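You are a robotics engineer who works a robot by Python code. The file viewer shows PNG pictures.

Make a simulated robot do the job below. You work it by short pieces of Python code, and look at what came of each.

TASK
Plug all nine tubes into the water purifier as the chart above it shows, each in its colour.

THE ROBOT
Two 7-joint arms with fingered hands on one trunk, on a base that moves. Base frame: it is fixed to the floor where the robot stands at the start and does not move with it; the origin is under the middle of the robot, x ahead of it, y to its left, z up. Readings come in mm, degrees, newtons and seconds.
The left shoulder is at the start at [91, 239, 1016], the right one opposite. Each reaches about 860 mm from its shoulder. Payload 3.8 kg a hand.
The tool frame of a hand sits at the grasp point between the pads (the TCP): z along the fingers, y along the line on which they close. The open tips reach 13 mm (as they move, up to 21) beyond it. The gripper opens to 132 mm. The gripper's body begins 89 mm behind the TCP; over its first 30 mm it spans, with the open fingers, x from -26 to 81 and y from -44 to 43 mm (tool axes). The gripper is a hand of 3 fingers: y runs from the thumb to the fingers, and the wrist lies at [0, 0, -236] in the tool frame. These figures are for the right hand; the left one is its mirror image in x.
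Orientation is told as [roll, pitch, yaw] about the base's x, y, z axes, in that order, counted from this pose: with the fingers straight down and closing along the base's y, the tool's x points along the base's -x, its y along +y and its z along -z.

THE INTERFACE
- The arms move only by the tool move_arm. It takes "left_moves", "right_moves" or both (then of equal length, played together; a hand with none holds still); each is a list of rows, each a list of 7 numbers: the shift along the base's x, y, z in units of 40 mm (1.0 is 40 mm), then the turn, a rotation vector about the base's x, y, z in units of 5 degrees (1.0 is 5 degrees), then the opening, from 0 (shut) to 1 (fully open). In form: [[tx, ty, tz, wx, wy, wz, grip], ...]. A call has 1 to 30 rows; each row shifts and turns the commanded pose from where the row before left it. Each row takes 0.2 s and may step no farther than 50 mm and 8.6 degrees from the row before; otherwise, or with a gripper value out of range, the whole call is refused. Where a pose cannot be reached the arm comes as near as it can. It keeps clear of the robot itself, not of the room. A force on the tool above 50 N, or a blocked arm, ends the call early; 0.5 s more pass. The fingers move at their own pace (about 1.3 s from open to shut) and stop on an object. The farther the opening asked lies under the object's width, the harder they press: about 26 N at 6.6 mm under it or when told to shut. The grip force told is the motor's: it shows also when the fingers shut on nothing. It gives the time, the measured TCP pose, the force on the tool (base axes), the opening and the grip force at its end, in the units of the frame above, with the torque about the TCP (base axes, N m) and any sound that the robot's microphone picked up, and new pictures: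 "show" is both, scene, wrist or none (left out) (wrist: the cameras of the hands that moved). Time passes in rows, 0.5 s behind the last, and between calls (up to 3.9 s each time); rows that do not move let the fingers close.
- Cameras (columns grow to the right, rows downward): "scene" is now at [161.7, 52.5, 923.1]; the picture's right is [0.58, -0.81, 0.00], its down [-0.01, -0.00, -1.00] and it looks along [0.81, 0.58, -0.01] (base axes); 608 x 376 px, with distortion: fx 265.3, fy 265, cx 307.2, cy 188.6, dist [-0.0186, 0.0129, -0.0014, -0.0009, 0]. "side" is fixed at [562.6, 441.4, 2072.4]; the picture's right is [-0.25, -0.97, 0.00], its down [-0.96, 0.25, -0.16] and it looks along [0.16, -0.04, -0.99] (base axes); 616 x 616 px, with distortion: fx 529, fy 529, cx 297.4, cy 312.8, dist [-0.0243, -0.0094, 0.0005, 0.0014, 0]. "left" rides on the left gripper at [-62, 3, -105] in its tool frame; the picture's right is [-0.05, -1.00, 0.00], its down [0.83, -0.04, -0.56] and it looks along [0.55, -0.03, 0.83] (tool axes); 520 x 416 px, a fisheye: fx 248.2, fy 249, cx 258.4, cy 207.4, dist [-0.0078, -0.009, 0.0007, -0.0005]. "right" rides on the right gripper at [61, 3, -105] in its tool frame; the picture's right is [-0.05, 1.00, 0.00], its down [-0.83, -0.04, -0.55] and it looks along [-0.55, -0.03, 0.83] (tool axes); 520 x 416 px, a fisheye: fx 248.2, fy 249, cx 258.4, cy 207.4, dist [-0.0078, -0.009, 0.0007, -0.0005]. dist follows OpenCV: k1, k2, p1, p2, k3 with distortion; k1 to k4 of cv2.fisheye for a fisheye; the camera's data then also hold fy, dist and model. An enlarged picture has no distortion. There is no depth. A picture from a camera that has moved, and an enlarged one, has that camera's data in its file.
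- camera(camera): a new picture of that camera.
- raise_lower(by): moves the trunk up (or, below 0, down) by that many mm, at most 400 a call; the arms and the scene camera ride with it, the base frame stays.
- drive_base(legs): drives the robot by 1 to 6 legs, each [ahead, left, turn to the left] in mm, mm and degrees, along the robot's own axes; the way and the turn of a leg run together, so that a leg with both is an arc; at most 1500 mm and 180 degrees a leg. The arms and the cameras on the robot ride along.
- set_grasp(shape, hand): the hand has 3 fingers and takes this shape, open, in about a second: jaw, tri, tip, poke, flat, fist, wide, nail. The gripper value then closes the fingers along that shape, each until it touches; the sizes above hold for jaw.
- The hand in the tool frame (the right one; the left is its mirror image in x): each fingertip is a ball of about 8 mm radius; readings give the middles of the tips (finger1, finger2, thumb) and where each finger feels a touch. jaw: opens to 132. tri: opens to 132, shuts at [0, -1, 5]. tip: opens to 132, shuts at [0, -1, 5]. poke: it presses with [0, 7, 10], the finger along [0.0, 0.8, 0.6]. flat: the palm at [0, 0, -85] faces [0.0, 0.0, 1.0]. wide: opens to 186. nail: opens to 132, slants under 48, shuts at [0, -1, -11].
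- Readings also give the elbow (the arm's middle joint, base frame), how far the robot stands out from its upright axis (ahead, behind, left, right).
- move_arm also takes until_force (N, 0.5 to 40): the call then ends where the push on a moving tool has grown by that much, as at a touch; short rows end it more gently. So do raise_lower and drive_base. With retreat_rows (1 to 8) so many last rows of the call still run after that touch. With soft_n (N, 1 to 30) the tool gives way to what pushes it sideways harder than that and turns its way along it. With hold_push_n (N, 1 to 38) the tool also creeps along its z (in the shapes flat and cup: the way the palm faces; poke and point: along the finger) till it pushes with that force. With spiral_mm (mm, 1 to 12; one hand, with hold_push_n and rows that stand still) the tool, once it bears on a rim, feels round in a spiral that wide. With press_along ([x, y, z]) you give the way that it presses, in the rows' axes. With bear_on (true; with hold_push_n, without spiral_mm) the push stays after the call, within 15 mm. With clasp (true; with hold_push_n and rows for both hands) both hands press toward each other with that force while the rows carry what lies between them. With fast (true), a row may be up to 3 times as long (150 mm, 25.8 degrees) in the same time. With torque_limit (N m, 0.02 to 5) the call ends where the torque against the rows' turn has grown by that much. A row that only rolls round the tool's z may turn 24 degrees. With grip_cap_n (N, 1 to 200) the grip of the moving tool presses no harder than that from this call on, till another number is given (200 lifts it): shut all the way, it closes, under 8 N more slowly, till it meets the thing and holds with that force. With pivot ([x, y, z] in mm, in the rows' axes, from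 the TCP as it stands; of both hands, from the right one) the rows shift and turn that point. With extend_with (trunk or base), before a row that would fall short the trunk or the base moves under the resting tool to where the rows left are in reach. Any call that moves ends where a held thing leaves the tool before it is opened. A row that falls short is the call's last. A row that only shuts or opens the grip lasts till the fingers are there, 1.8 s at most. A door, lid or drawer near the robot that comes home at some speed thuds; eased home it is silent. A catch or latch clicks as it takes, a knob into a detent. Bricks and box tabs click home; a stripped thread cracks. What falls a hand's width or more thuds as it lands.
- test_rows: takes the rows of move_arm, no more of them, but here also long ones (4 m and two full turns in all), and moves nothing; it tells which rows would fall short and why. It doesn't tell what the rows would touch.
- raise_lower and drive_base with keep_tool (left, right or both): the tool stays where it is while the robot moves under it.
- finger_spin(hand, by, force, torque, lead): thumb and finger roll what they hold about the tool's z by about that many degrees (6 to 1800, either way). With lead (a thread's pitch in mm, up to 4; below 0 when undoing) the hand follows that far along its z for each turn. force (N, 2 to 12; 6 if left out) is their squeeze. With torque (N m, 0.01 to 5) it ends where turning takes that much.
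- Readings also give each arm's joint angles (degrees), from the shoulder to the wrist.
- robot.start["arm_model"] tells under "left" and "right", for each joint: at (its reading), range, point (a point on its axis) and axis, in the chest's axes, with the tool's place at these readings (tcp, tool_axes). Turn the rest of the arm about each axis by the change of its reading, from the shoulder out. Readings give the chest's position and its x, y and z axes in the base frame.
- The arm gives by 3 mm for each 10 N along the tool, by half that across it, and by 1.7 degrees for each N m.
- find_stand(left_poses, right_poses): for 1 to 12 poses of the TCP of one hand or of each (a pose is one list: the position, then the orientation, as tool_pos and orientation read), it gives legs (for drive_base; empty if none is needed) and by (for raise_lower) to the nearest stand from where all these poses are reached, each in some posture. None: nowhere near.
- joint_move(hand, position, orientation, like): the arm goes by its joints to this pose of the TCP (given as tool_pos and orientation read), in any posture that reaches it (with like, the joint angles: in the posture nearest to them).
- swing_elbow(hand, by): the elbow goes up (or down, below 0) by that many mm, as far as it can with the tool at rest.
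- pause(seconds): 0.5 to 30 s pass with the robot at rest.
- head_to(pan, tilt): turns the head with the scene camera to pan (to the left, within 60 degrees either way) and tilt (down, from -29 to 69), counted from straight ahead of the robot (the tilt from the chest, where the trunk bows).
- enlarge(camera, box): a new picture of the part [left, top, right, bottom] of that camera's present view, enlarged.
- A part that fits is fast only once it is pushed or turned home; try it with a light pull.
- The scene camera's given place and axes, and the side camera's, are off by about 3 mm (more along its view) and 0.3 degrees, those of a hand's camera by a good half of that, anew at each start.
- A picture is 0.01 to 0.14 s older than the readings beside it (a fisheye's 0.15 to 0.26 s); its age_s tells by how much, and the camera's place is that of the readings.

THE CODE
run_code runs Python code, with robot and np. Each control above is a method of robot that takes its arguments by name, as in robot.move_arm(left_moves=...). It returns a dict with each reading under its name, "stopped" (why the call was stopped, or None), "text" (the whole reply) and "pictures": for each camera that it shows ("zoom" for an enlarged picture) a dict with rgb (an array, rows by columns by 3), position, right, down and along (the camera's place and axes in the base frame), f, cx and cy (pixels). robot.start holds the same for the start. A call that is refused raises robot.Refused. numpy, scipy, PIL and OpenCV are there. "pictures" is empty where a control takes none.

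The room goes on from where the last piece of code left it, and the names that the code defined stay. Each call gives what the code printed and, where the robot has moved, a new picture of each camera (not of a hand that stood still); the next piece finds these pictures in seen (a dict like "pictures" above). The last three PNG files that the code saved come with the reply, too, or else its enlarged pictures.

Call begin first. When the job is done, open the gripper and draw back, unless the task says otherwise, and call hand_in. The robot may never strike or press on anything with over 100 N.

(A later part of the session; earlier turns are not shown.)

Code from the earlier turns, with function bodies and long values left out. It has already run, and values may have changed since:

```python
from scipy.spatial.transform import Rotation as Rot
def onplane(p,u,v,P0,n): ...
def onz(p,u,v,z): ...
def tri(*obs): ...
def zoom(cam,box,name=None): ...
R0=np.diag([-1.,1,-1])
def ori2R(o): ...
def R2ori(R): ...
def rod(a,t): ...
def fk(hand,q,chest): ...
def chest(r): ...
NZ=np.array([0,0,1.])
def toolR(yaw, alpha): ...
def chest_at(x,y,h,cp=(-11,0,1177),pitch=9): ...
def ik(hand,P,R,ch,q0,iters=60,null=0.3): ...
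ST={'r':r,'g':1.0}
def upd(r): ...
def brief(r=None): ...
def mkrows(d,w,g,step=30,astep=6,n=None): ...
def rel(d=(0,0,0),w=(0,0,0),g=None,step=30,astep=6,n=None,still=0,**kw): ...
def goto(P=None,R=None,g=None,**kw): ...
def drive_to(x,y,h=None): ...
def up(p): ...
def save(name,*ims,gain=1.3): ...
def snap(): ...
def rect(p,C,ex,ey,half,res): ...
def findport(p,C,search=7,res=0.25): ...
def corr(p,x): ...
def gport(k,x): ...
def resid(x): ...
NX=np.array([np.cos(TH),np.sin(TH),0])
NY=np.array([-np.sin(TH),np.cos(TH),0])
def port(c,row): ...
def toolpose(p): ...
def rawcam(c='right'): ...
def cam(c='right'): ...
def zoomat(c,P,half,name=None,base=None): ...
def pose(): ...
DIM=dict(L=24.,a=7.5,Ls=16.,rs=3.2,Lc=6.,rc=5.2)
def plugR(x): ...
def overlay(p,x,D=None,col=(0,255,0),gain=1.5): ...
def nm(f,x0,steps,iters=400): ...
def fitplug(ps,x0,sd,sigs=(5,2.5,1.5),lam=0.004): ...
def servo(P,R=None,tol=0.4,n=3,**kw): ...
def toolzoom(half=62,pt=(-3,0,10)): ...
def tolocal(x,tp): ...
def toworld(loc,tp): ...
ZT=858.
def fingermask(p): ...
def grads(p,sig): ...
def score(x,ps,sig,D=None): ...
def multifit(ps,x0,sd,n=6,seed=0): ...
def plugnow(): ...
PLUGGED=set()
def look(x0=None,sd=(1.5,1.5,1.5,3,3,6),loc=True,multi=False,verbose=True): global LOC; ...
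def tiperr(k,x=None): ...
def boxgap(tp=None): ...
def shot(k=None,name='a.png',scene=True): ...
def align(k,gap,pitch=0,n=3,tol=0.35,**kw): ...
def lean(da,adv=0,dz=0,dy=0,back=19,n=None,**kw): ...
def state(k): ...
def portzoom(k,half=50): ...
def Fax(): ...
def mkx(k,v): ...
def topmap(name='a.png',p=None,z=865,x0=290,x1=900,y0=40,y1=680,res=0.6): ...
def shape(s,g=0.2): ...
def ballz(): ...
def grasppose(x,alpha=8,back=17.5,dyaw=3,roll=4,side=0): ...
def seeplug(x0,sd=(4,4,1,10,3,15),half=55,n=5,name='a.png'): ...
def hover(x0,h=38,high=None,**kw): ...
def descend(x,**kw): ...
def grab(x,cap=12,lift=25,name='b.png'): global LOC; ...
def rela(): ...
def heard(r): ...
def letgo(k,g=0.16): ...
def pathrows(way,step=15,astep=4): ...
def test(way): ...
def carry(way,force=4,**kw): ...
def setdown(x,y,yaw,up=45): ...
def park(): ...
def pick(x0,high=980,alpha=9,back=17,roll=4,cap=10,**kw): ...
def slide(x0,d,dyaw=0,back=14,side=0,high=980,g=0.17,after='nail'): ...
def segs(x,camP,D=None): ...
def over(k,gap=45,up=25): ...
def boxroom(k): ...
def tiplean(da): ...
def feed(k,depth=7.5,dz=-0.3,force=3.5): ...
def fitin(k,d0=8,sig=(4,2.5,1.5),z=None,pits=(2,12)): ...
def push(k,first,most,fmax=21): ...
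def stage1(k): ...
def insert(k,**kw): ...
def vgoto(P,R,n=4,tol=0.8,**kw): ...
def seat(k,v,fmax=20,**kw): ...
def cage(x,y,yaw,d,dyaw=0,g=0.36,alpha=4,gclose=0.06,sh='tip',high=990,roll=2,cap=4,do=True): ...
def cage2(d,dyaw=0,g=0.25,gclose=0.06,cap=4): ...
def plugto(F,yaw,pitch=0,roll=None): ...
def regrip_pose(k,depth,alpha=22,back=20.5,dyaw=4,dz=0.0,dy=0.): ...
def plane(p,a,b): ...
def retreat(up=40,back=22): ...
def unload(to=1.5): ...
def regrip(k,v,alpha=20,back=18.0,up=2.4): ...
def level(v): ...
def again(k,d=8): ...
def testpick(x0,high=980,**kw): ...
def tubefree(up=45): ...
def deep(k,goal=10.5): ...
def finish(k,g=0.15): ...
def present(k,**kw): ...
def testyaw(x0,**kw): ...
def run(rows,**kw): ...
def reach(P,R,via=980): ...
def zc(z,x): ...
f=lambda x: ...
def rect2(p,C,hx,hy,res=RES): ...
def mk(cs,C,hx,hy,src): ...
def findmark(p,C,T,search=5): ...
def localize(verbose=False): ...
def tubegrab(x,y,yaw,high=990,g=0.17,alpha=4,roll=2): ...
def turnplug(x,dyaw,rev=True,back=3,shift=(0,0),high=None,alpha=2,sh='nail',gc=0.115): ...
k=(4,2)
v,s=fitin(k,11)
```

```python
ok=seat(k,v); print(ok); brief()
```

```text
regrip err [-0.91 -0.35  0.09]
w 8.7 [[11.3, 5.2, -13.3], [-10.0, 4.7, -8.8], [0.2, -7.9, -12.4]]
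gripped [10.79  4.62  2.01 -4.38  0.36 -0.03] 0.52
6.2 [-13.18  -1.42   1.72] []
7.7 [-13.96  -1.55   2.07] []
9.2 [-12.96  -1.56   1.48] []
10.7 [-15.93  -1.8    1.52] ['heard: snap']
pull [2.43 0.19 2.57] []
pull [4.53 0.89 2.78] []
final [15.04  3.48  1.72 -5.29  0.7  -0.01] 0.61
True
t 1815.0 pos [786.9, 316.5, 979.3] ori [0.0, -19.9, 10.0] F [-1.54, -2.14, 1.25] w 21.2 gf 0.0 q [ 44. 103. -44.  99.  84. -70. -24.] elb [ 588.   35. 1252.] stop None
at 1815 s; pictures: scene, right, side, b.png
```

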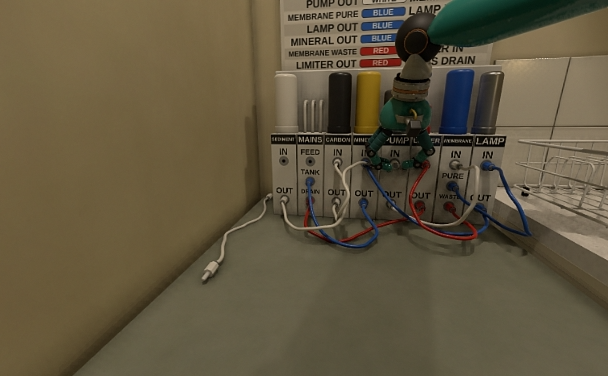

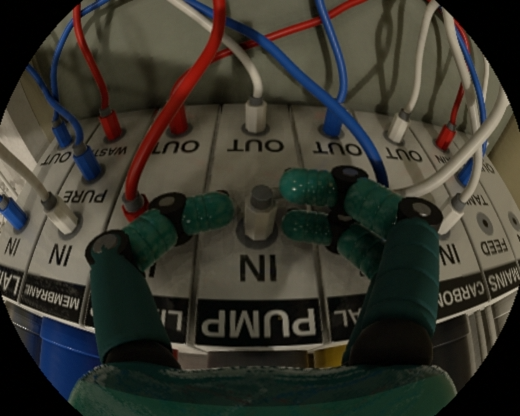

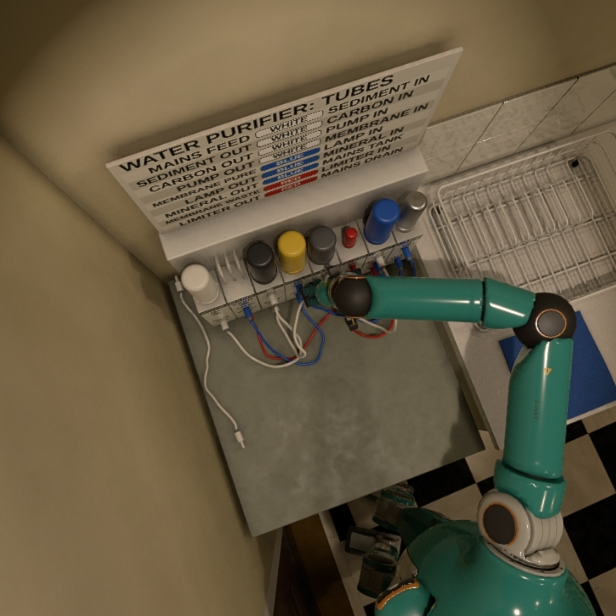

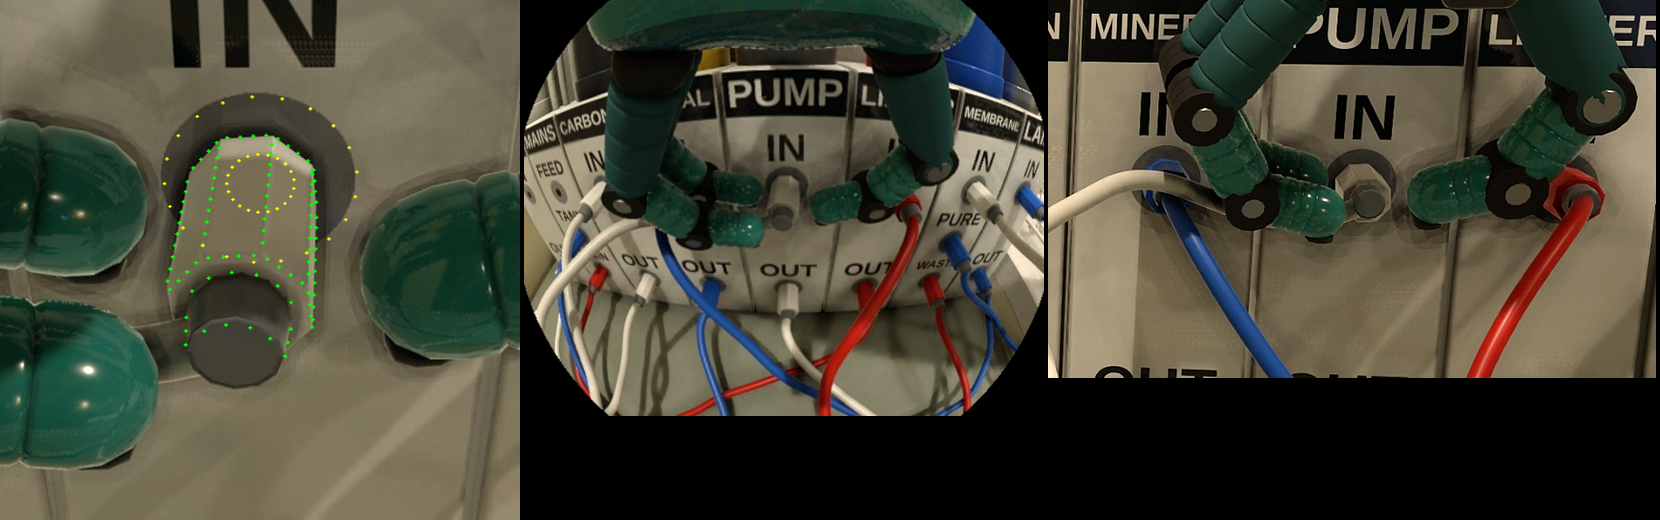

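```python
r=rel(NZ*14-NX*4,step=3,until_force=5,still=1); print(Fax())
r=rel(NZ*26-NX*15,step=6,until_force=5,still=1); print(Fax())
save('a.png',zoomat('scene',port(3,2),60)['rgb']*1.5,np.clip(rawcam()['rgb'][::-1,::-1]*1.5,0,255),gain=1)
```

```text
[-0.35  0.54 -1.  ]
[0.33 0.27 0.5 ]
at 1818 s; pictures: scene, right, side, a.png
```

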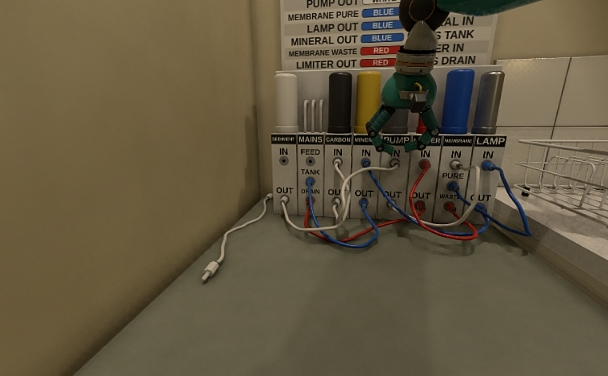

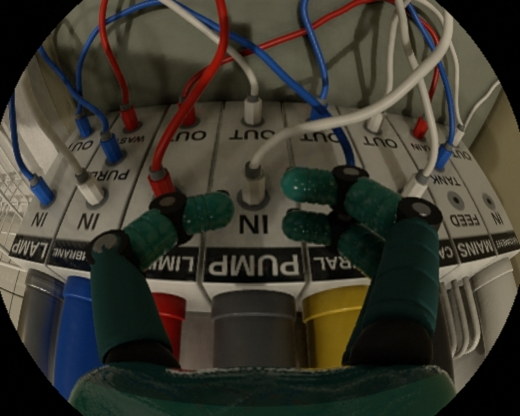

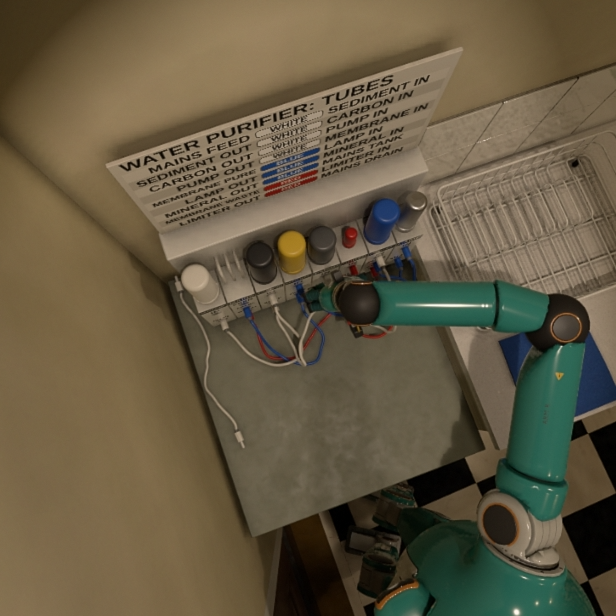

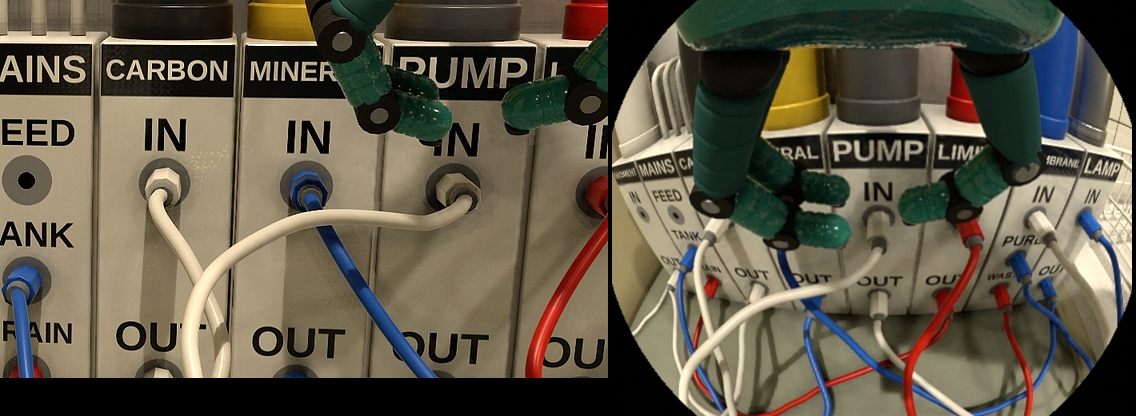

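```python
park(); topmap('c.png'); brief()
```

```text
t 1820.4 pos [621.7, 172.0, 1079.6] ori [0.2, -0.2, -10.3] F [-0.3, 0.4, -0.9] w 21.0 gf 0.2 q [ 58. 142. -60. 121. 124. -75. -22.] elb [ 445.  -62. 1377.] stop None
at 1820 s; pictures: scene, right, side, c.png
```

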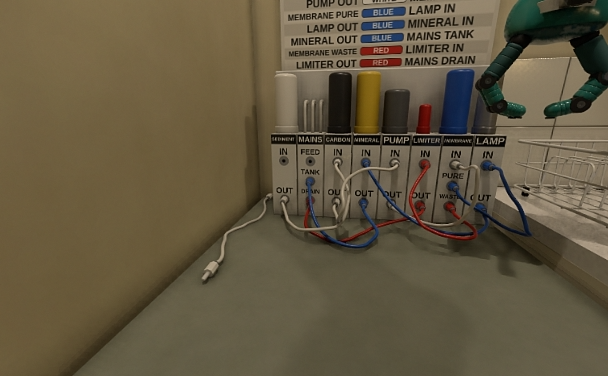

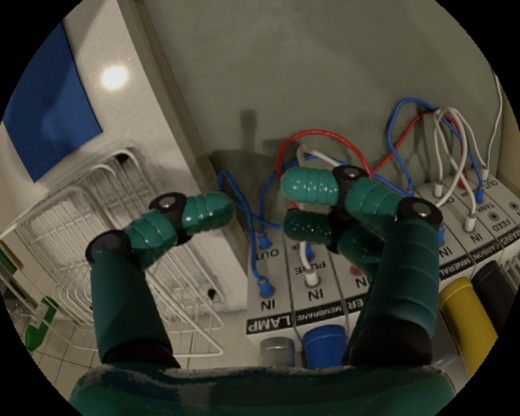

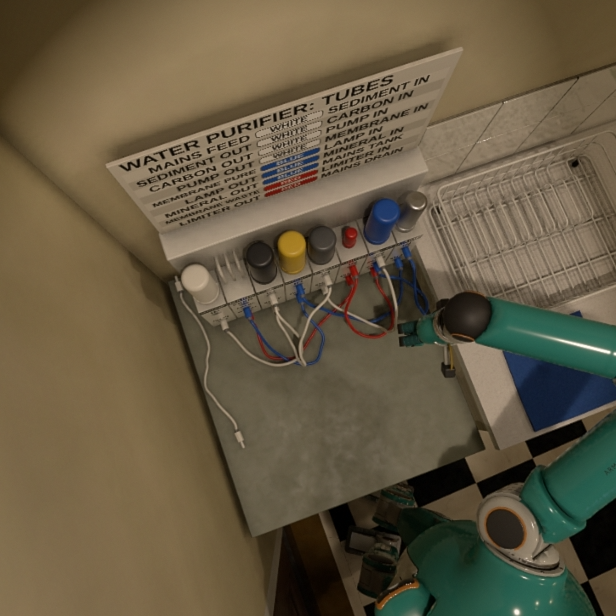

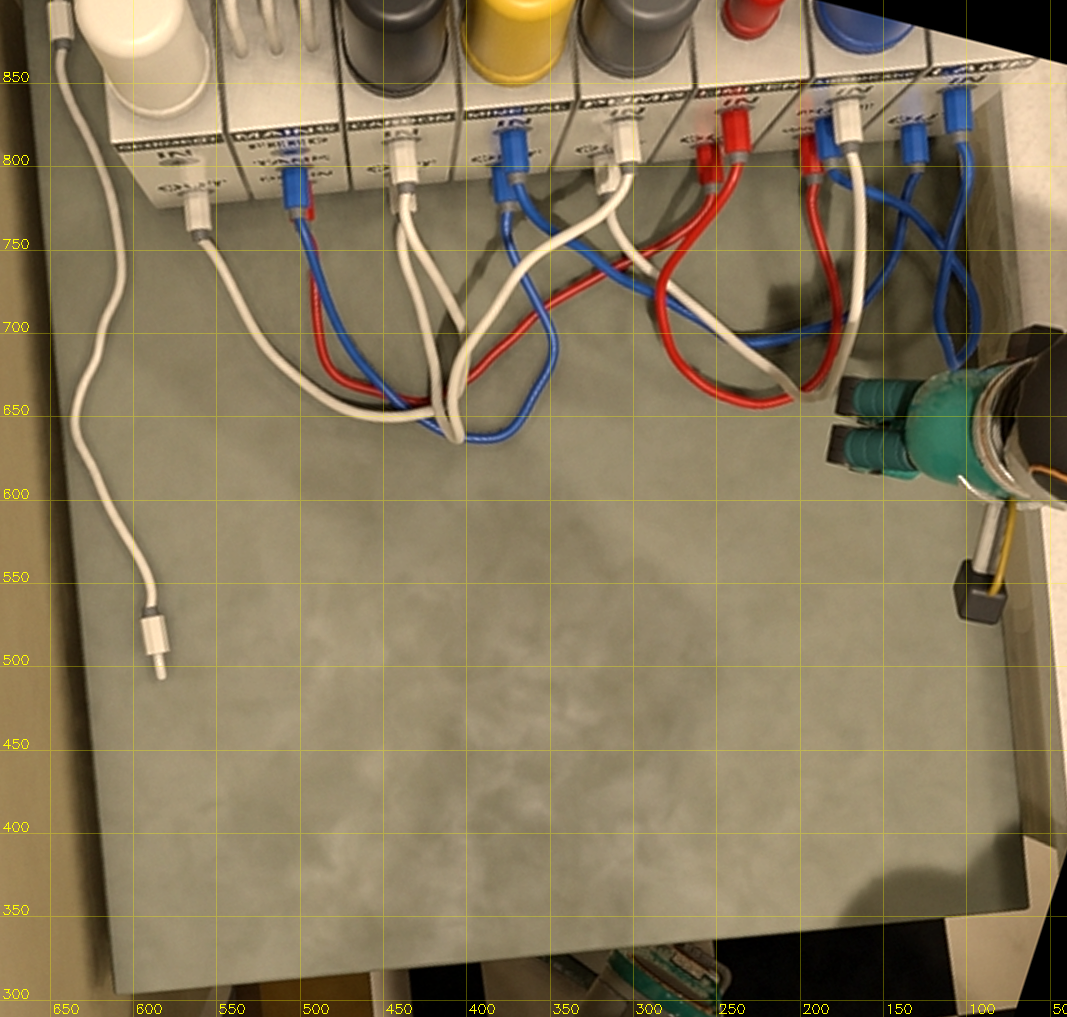

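```python
print(PLUGGED)
z=zoomat('side',[600,610,865],130); z2=zoomat('scene',[600,610,865],130)
save('a.png',z['rgb'],z2['rgb'])
```

```text
{(6, 2), (6, 0), (4, 0), (0, 0), (6, 1), (1, 1), (7, 0), (2, 0), (4, 2), (3, 0), (5, 0), (7, 2), (2, 2), (1, 0), (3, 2), (5, 2)}
at 1820 s; pictures: a.png
```

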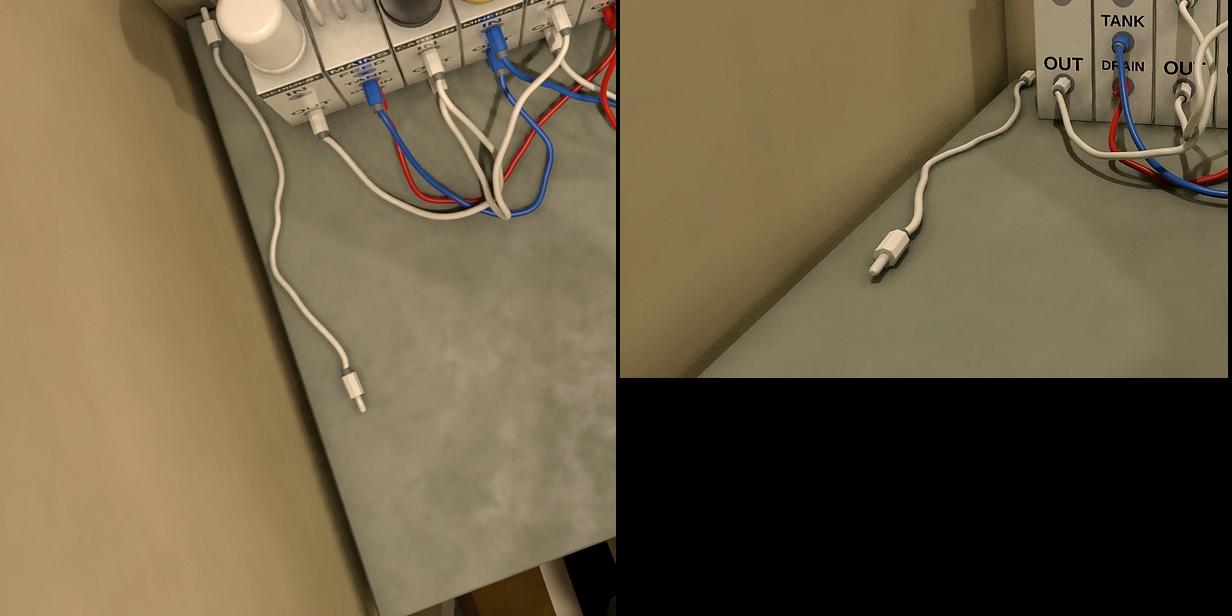

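```python
print(DIM, R0, ZT)
r=robot.pause(seconds=0.5); print(r['text'])
```

```text
{'L': 22.0, 'a': 6.95, 'Ls': 16.3, 'rs': 3.22, 'Lc': 7.0, 'rc': 5.2} [[-1.  0.  0.]
 [ 0.  1.  0.]
 [ 0.  0. -1.]] 858.0
t: 1820.9
left_tool_pos: [-258.2, 343.3, 329.3]
left_orientation: [1.3, 6.3, -29.1]
left_force: [0.3, 0.2, 0.3]
left_mean force: [-0.32, -0.13, 0.19]
left_ft_torque: [0.01, 0.0, -0.01]
left_gripper_width: 16.2
left_gripper_force: 0.1
left_shape: jaw
left_fingertips: [[-12.0, 15.9, 4.5], [11.9, 16.4, 5.4], [-0.4, -17.2, 4.6]]
left_joint angles: [-7.1, 6.4, -2.2, 15.6, 17.4, 1.3, -14.9]
left_elbow: [-197.5, 336.5, 860.9]
right_tool_pos: [621.4, 172.3, 1080.2]
right_orientation: [0.1, -0.1, -10.2]
right_force: [-0.6, 0.3, -0.5]
right_mean force: [-0.37, -0.19, 0.07]
right_ft_torque: [0.0, -0.01, 0.02]
right_gripper_width: 21.0
right_gripper_force: 0.1
right_shape: nail
right_fingertips: [[12.4, 17.7, -11.4], [-12.1, 19.0, -10.6], [-0.3, -19.1, -12.0]]
right_joint angles: [58.3, 142.1, -60.2, 121.1, 124.0, -75.1, -21.7]
right_elbow: [444.2, -63.4, 1377.5]
trunk travel left (down, up): [-476.0, 6.0]
robot x, y, heading: [72.9, 240.2, 60.0]
stands out: [287.0, 280.0, 362.0, 569.0]
chest position: [64.9, 231.4, 1178.6]
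chest axes: [[0.4928, 0.8571, -0.1499], [-0.8669, 0.4984, 0.0], [0.0747, 0.1299, 0.9887]]
head pan, tilt: [-45.9, 15.1]
at 1821 s; pictures: scene, side
```

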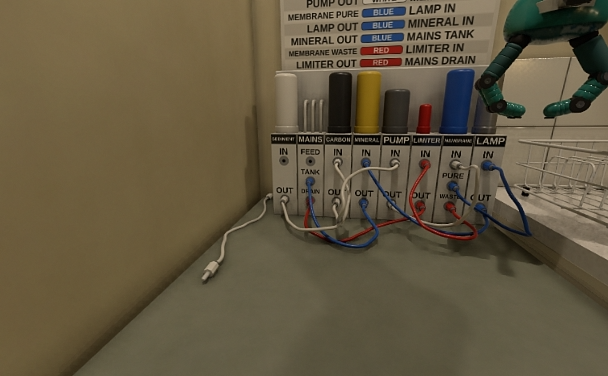

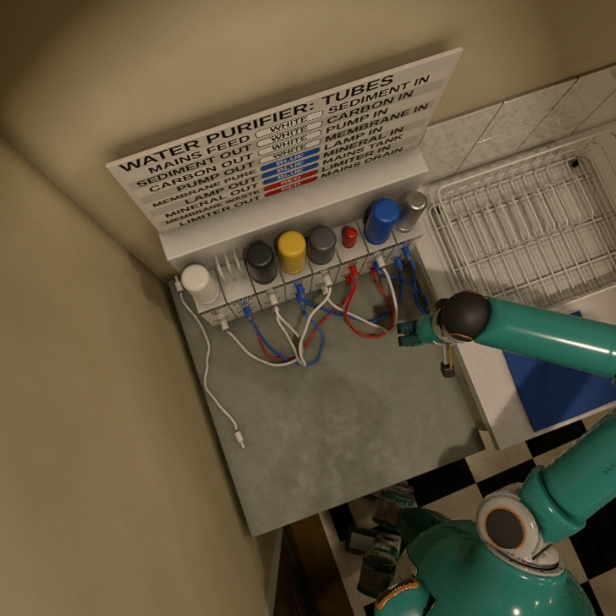

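```python
R=toolR(80,16)
print(reach([520,605,862],R))
goto([530,480,1010],R); rel(g=0.03,still=1); brief()
goto([526,560,915],R,step=15,until_force=4); brief()
x=seeplug([511,586,865,188,0,0])
r=ST['r']; p,Rr=pose(); print([np.round(p+Rr@np.array(f),1) for f in r['right_fingertips']])
```

```text
every row is in reach
t 1825.8 pos [530.0, 480.4, 1011.1] ori [0.0, -16.1, 80.0] F [0.11, 0.18, -0.01] w 3.7 gf 0.1 q [ 66.  84. -46. 121.  88. -81. -55.] elb [ 616.  134. 1207.] stop None
t 1831.2 pos [524.3, 559.4, 915.4] ori [0.0, -16.1, 80.0] F [-0.3, -0.1, 0.2] w 3.9 gf 0.0 q [ 65.  66. -55. 108.  73. -78. -55.] elb [ 604.  211. 1142.] stop None
seen [510.38 584.14 864.32 188.94  -0.71   4.46] [np.float64(0.57), np.float64(0.57), np.float64(0.57), np.float64(0.57), np.float64(0.57)]
[array([512.3, 544.9, 923.6]), array([515.7, 567.3, 931. ]), array([534.4, 551.1, 928.4])]
at 1831 s; pictures: scene, right, side, a.png
```

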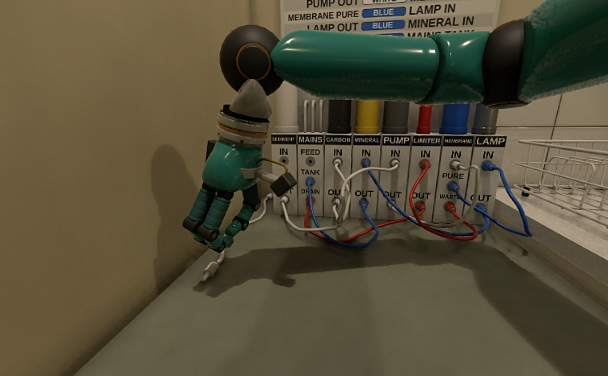

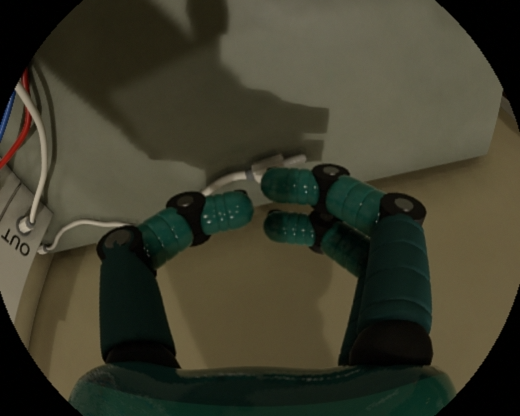

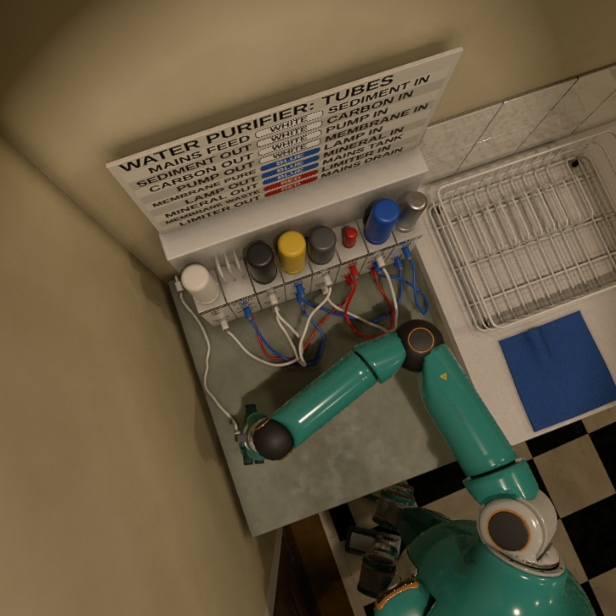

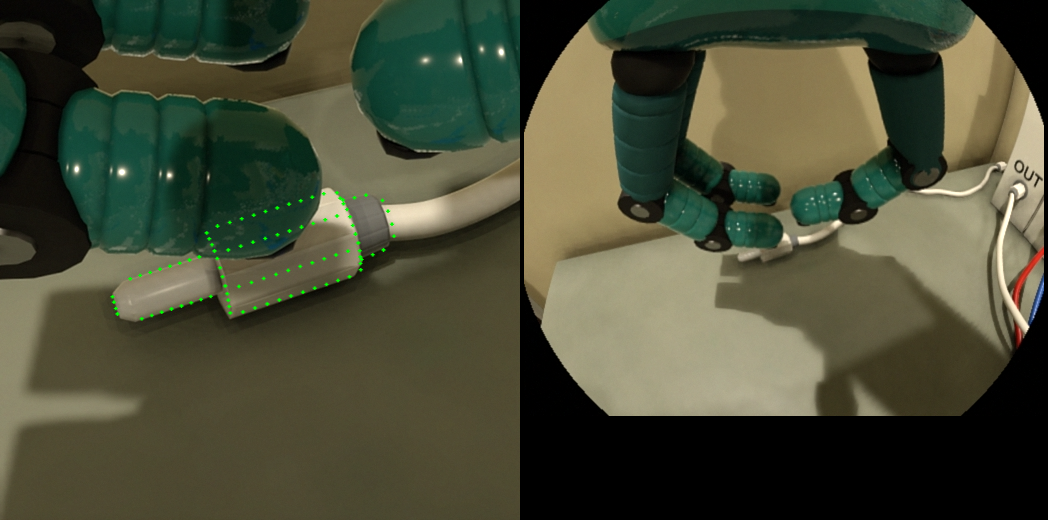

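```python
R=toolR(96,12)
R=Rot.from_rotvec(np.array([np.cos(np.radians(96)),np.sin(np.radians(96)),0])*np.radians(5)).as_matrix()@R
rel(g=0.26,still=1); r=ST['r']; tips=np.array(r['right_fingertips']); print(tips)
T=np.array([527,606.5,867.]); P=T-R@tips[2]
print([np.round(P+R@f,1) for f in tips])
goto(P+NZ*30-NY*15,R,step=10,until_force=3); e=servo(P+NZ*18,R,n=2,tol=0.8,until_force=3); print(e); brief()
z=toolzoom(90); z2=zoomat('scene',[520,590,875],60); save('a.png',z['rgb'][::-1,::-1],z2['rgb'],gain=1.6)
```

```text
[[ 12.3  25.3 -10.7]
 [-11.9  25.7 -10.3]
 [ -0.1 -25.5 -11.8]]
[array([477.6, 589.3, 867.8]), array([475.1, 613. , 872.4]), array([527. , 606.5, 867. ])]
(array([-1.42,  2.06, -0.56]), np.float64(0.5400433604062478))
t 1836.5 pos [502.4, 605.0, 875.4] ori [5.0, -11.7, 94.8] F [0.3, -0.1, 0.5] w 34.0 gf 0.1 q [ 68.  54. -57.  90.  80. -77. -79.] elb [ 586.  265. 1116.] stop None
at 1836 s; pictures: scene, right, side, a.png
```

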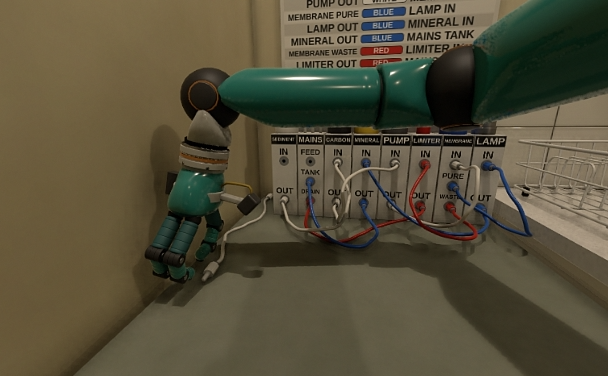

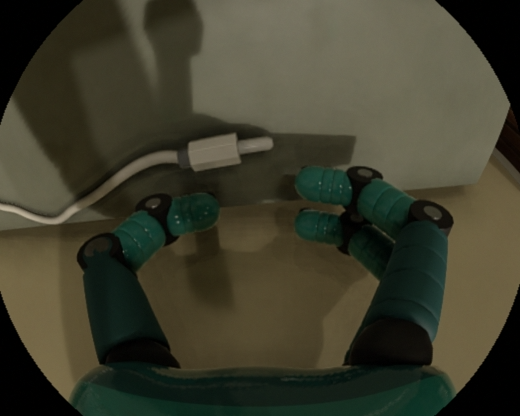

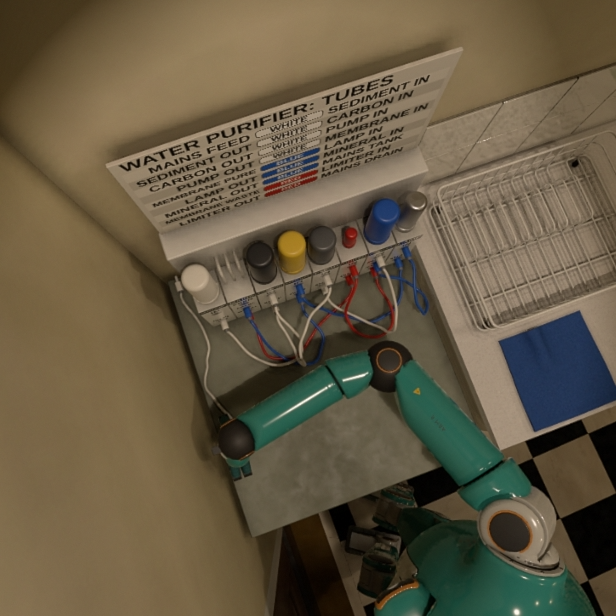

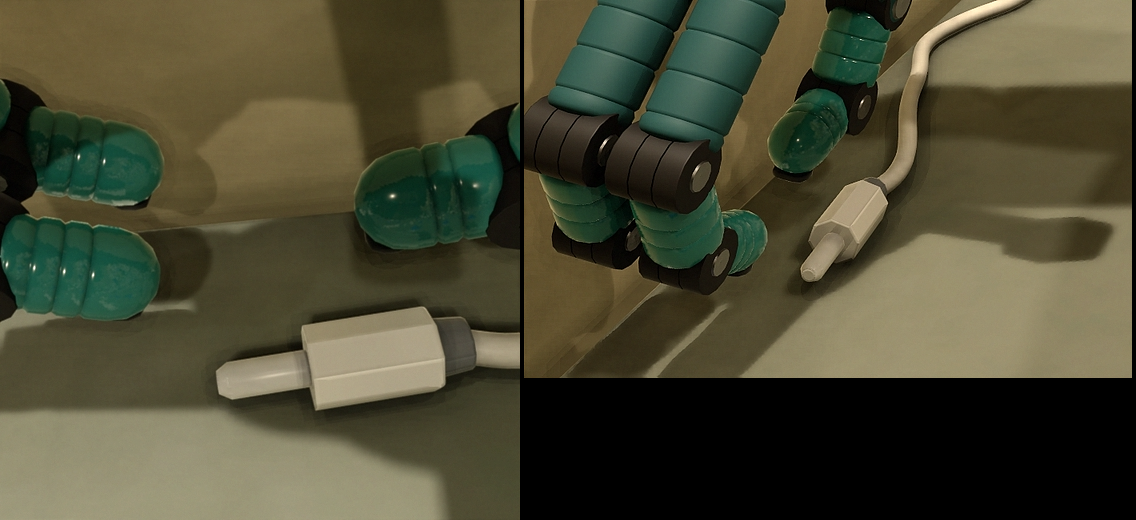

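```python
r=rel([0,0,-21],n=14,until_force=2.5); print(pose()[0],r.get('right_touch'))
rel([0,0,1.5],n=1,still=1)
r=rel([0,-45,0],step=4,until_force=5); brief(); print(r.get('right_touch'))
z=toolzoom(90); z2=zoomat('scene',[520,560,875],70); save('a.png',z['rgb'][::-1,::-1],z2['rgb'],gain=1.6)
```

```text
STOPPED stopped in row 14 (right hand): the force on the tool changed by as much as was asked; the commanded pose now lies on the row's line, as far along as the tool got
[501.45 603.54 858.95] [None, None, [4.9, -27.8, -4.3]]
t 1843.4 pos [501.4, 560.4, 861.2] ori [4.9, -11.7, 94.9] F [0.2, -0.2, -0.5] w 34.6 gf 0.0 q [ 62.  61. -56. 100.  79. -75. -76.] elb [ 597.  221. 1111.] stop None
None
at 1843 s; pictures: scene, right, side, a.png
```

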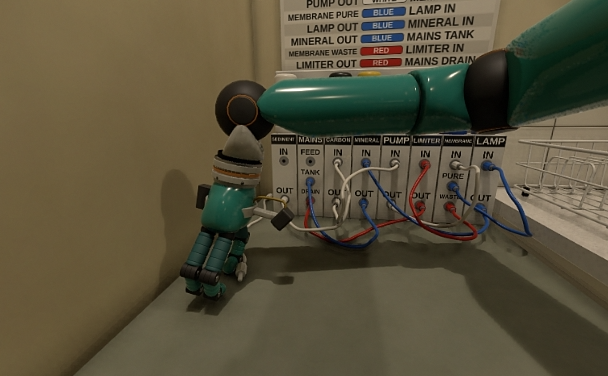

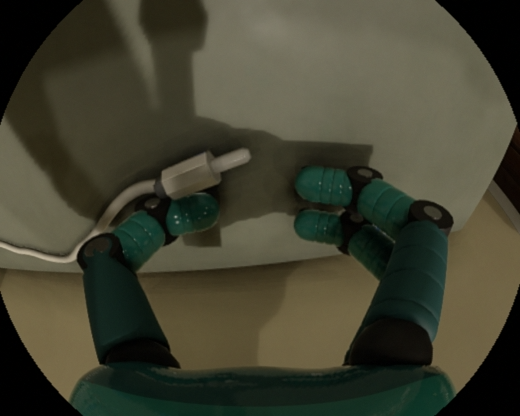

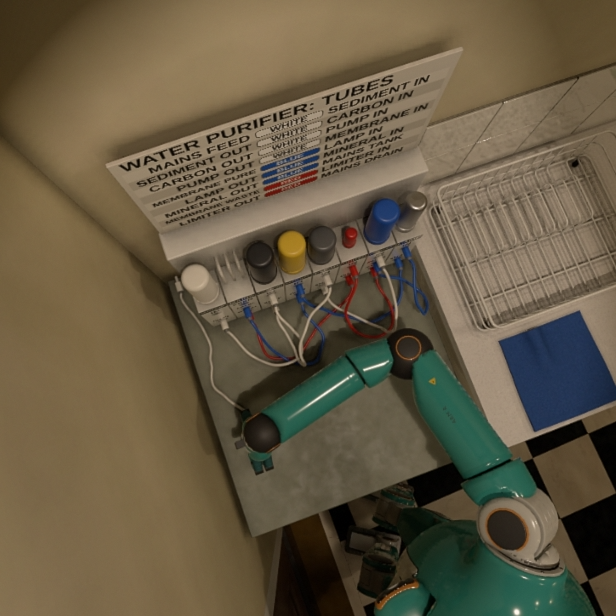

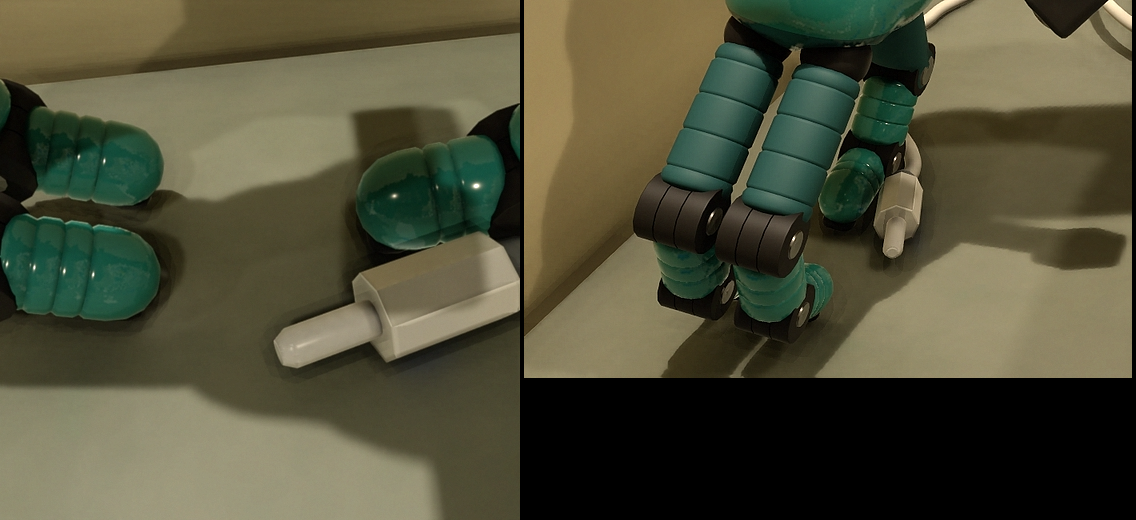

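```python
r=rel([14,-40,0],step=4,until_force=5); brief()
z=toolzoom(90); save('a.png',z['rgb'][::-1,::-1],gain=1.6)
rel([0,5,0],n=1); rel([0,0,50],step=12); park(); topmap('c.png')
```

```text
t 1846.0 pos [514.8, 519.4, 860.4] ori [5.0, -11.7, 94.9] F [-0.2, -0.1, 0.7] w 34.6 gf 0.1 q [ 58.  68. -54. 106.  80. -73. -77.] elb [ 608.  183. 1118.] stop None
at 1854 s; pictures: scene, right, side, a.png, c.png
```

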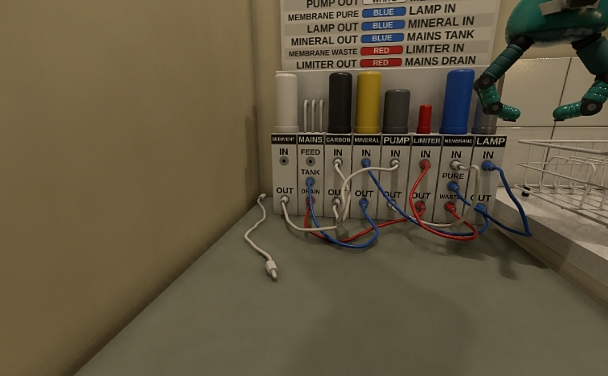

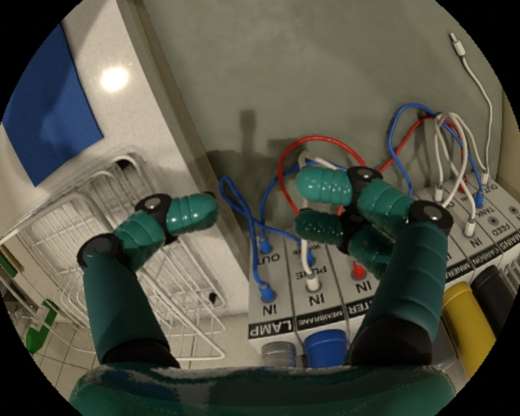

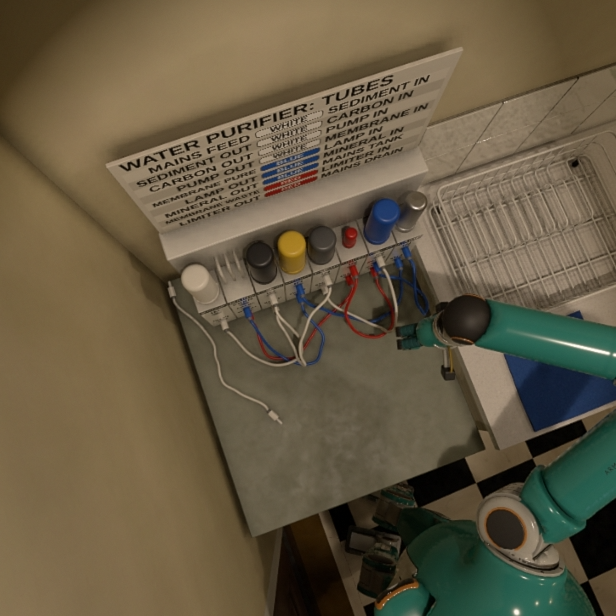

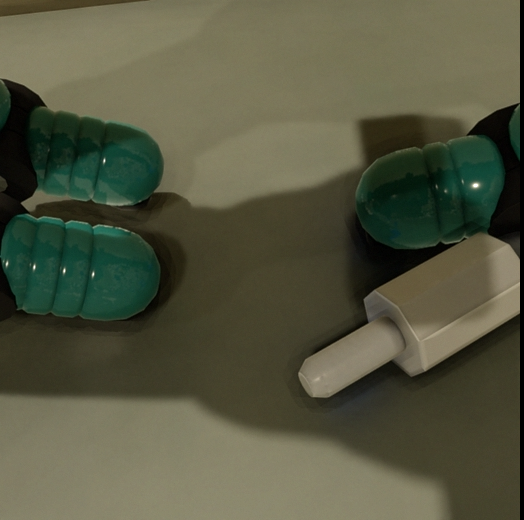

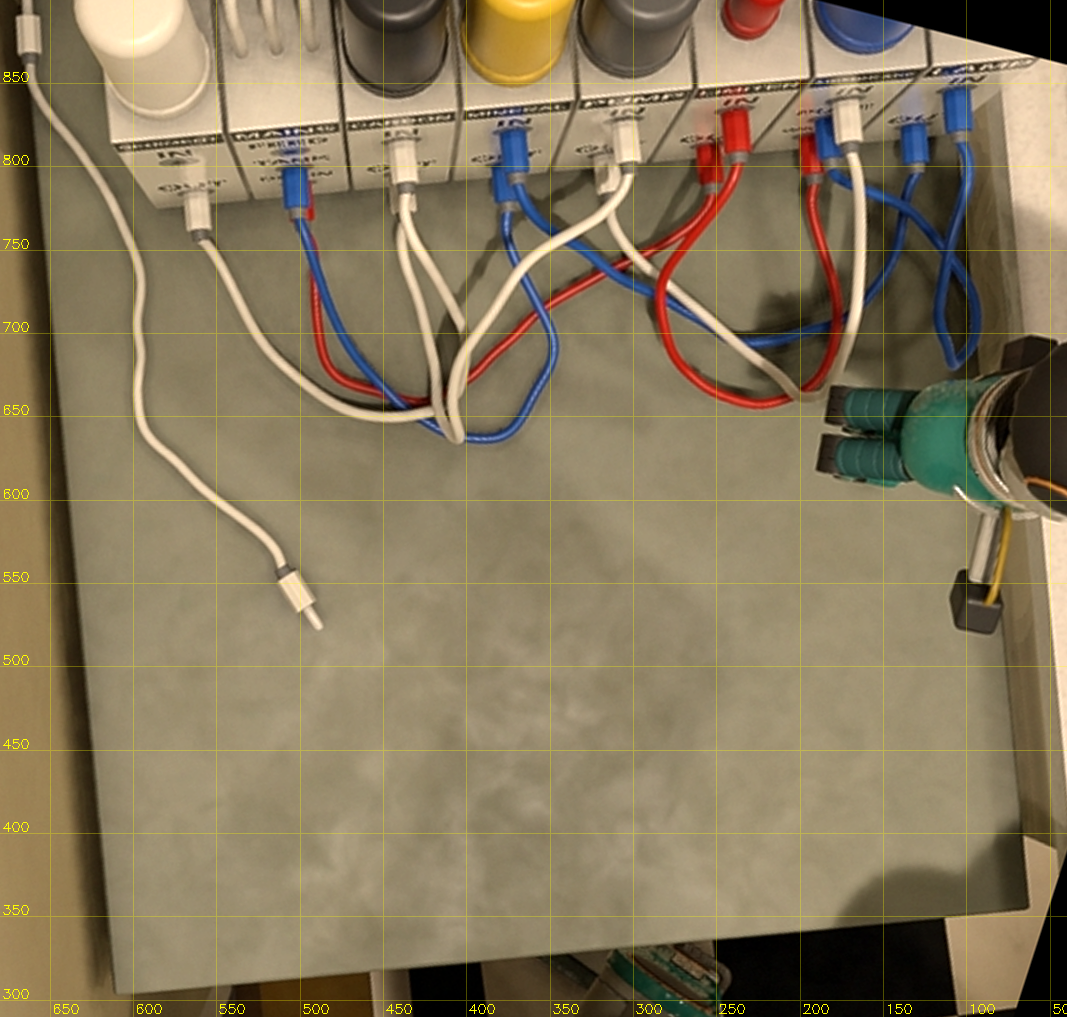

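```python
for P,y in [([596,544,862],55),([440,490,880],45),([470,340,880],70),([450,300,900],70)]:
    print(P,reach(P,toolR(y,4)))
ok=tubegrab(597,543,55,high=1000); brief()
```

```text
[596, 544, 862] every row is in reach
[440, 490, 880] every row is in reach
[470, 340, 880] every row is in reach
[450, 300, 900] right hand would fall short: row 2 (row 2: joint 4 at its end (1 is at the shoulder); short by 84.0 mm and 0.0 degrees; another posture of the arm reaches the last pose; with extend_with the robot loo
STOPPED stopped in row 12 (right hand): the force on the tool changed by as much as was asked; the commanded pose now lies on the row's line, as far along as the tool got
[599.34 544.86 857.73] [None, None, [2.8, -17.9, -3.6]]
0.0 [[14.7, 1.5, -2.9], None, [3.9, -7.1, -1.6]]
t 1868.8 pos [598.8, 547.0, 858.0] ori [1.9, -3.7, 54.9] F [-0.69, 0.25, 4.12] w 0.0 gf 5.4 q [ 64.  60. -55.  85.  78. -83. -49.] elb [ 597.  230. 1117.] stop None
   > right_touch: [[14.7, 1.5, -2.9], -, [3.9, -7.1, -1.6]]
at 1869 s; pictures: scene, right, side, b.png
```

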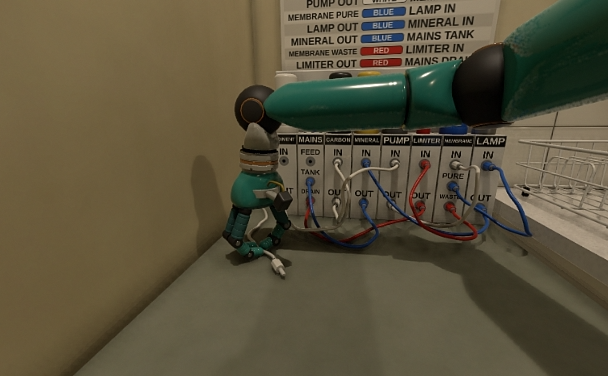

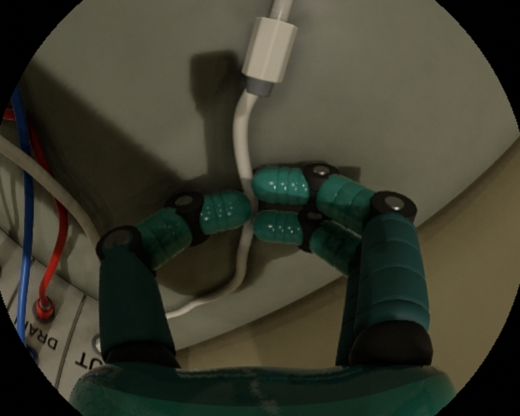

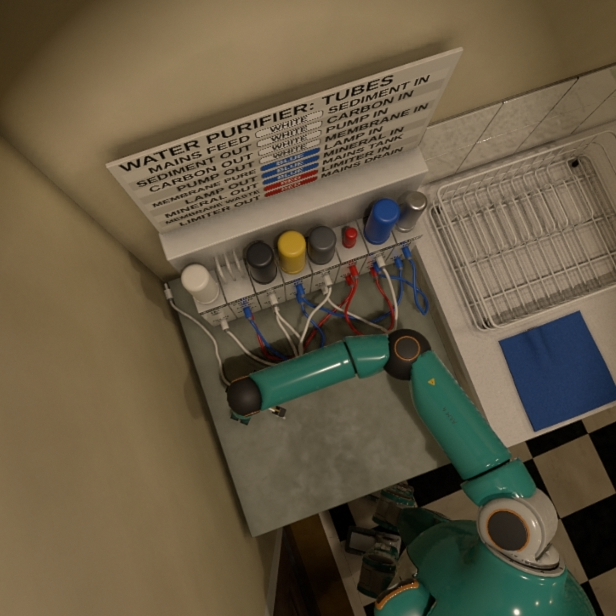

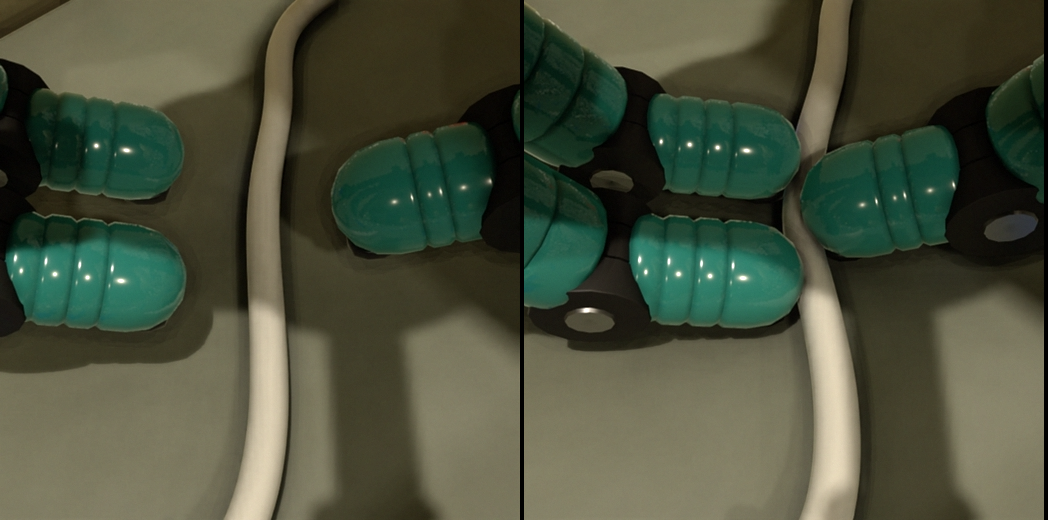

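```python
rel([0,0,10],step=4); r=rel([-75,-35,0],[0,0,-8],step=6,until_force=4); brief()
z=zoomat('side',[720,600,865],120); z2=zoomat('scene',[700,600,875],70); save('a.png',z['rgb'],z2['rgb'],gain=1.4)
```

```text
t 1873.6 pos [523.3, 510.1, 867.3] ori [1.7, -3.8, 47.0] F [0.4, -0.4, -1.3] w 0.0 gf 4.9 q [ 60.  64. -54. 105.  75. -85. -25.] elb [ 601.  206. 1113.] stop None
at 1874 s; pictures: scene, right, side, a.png
```

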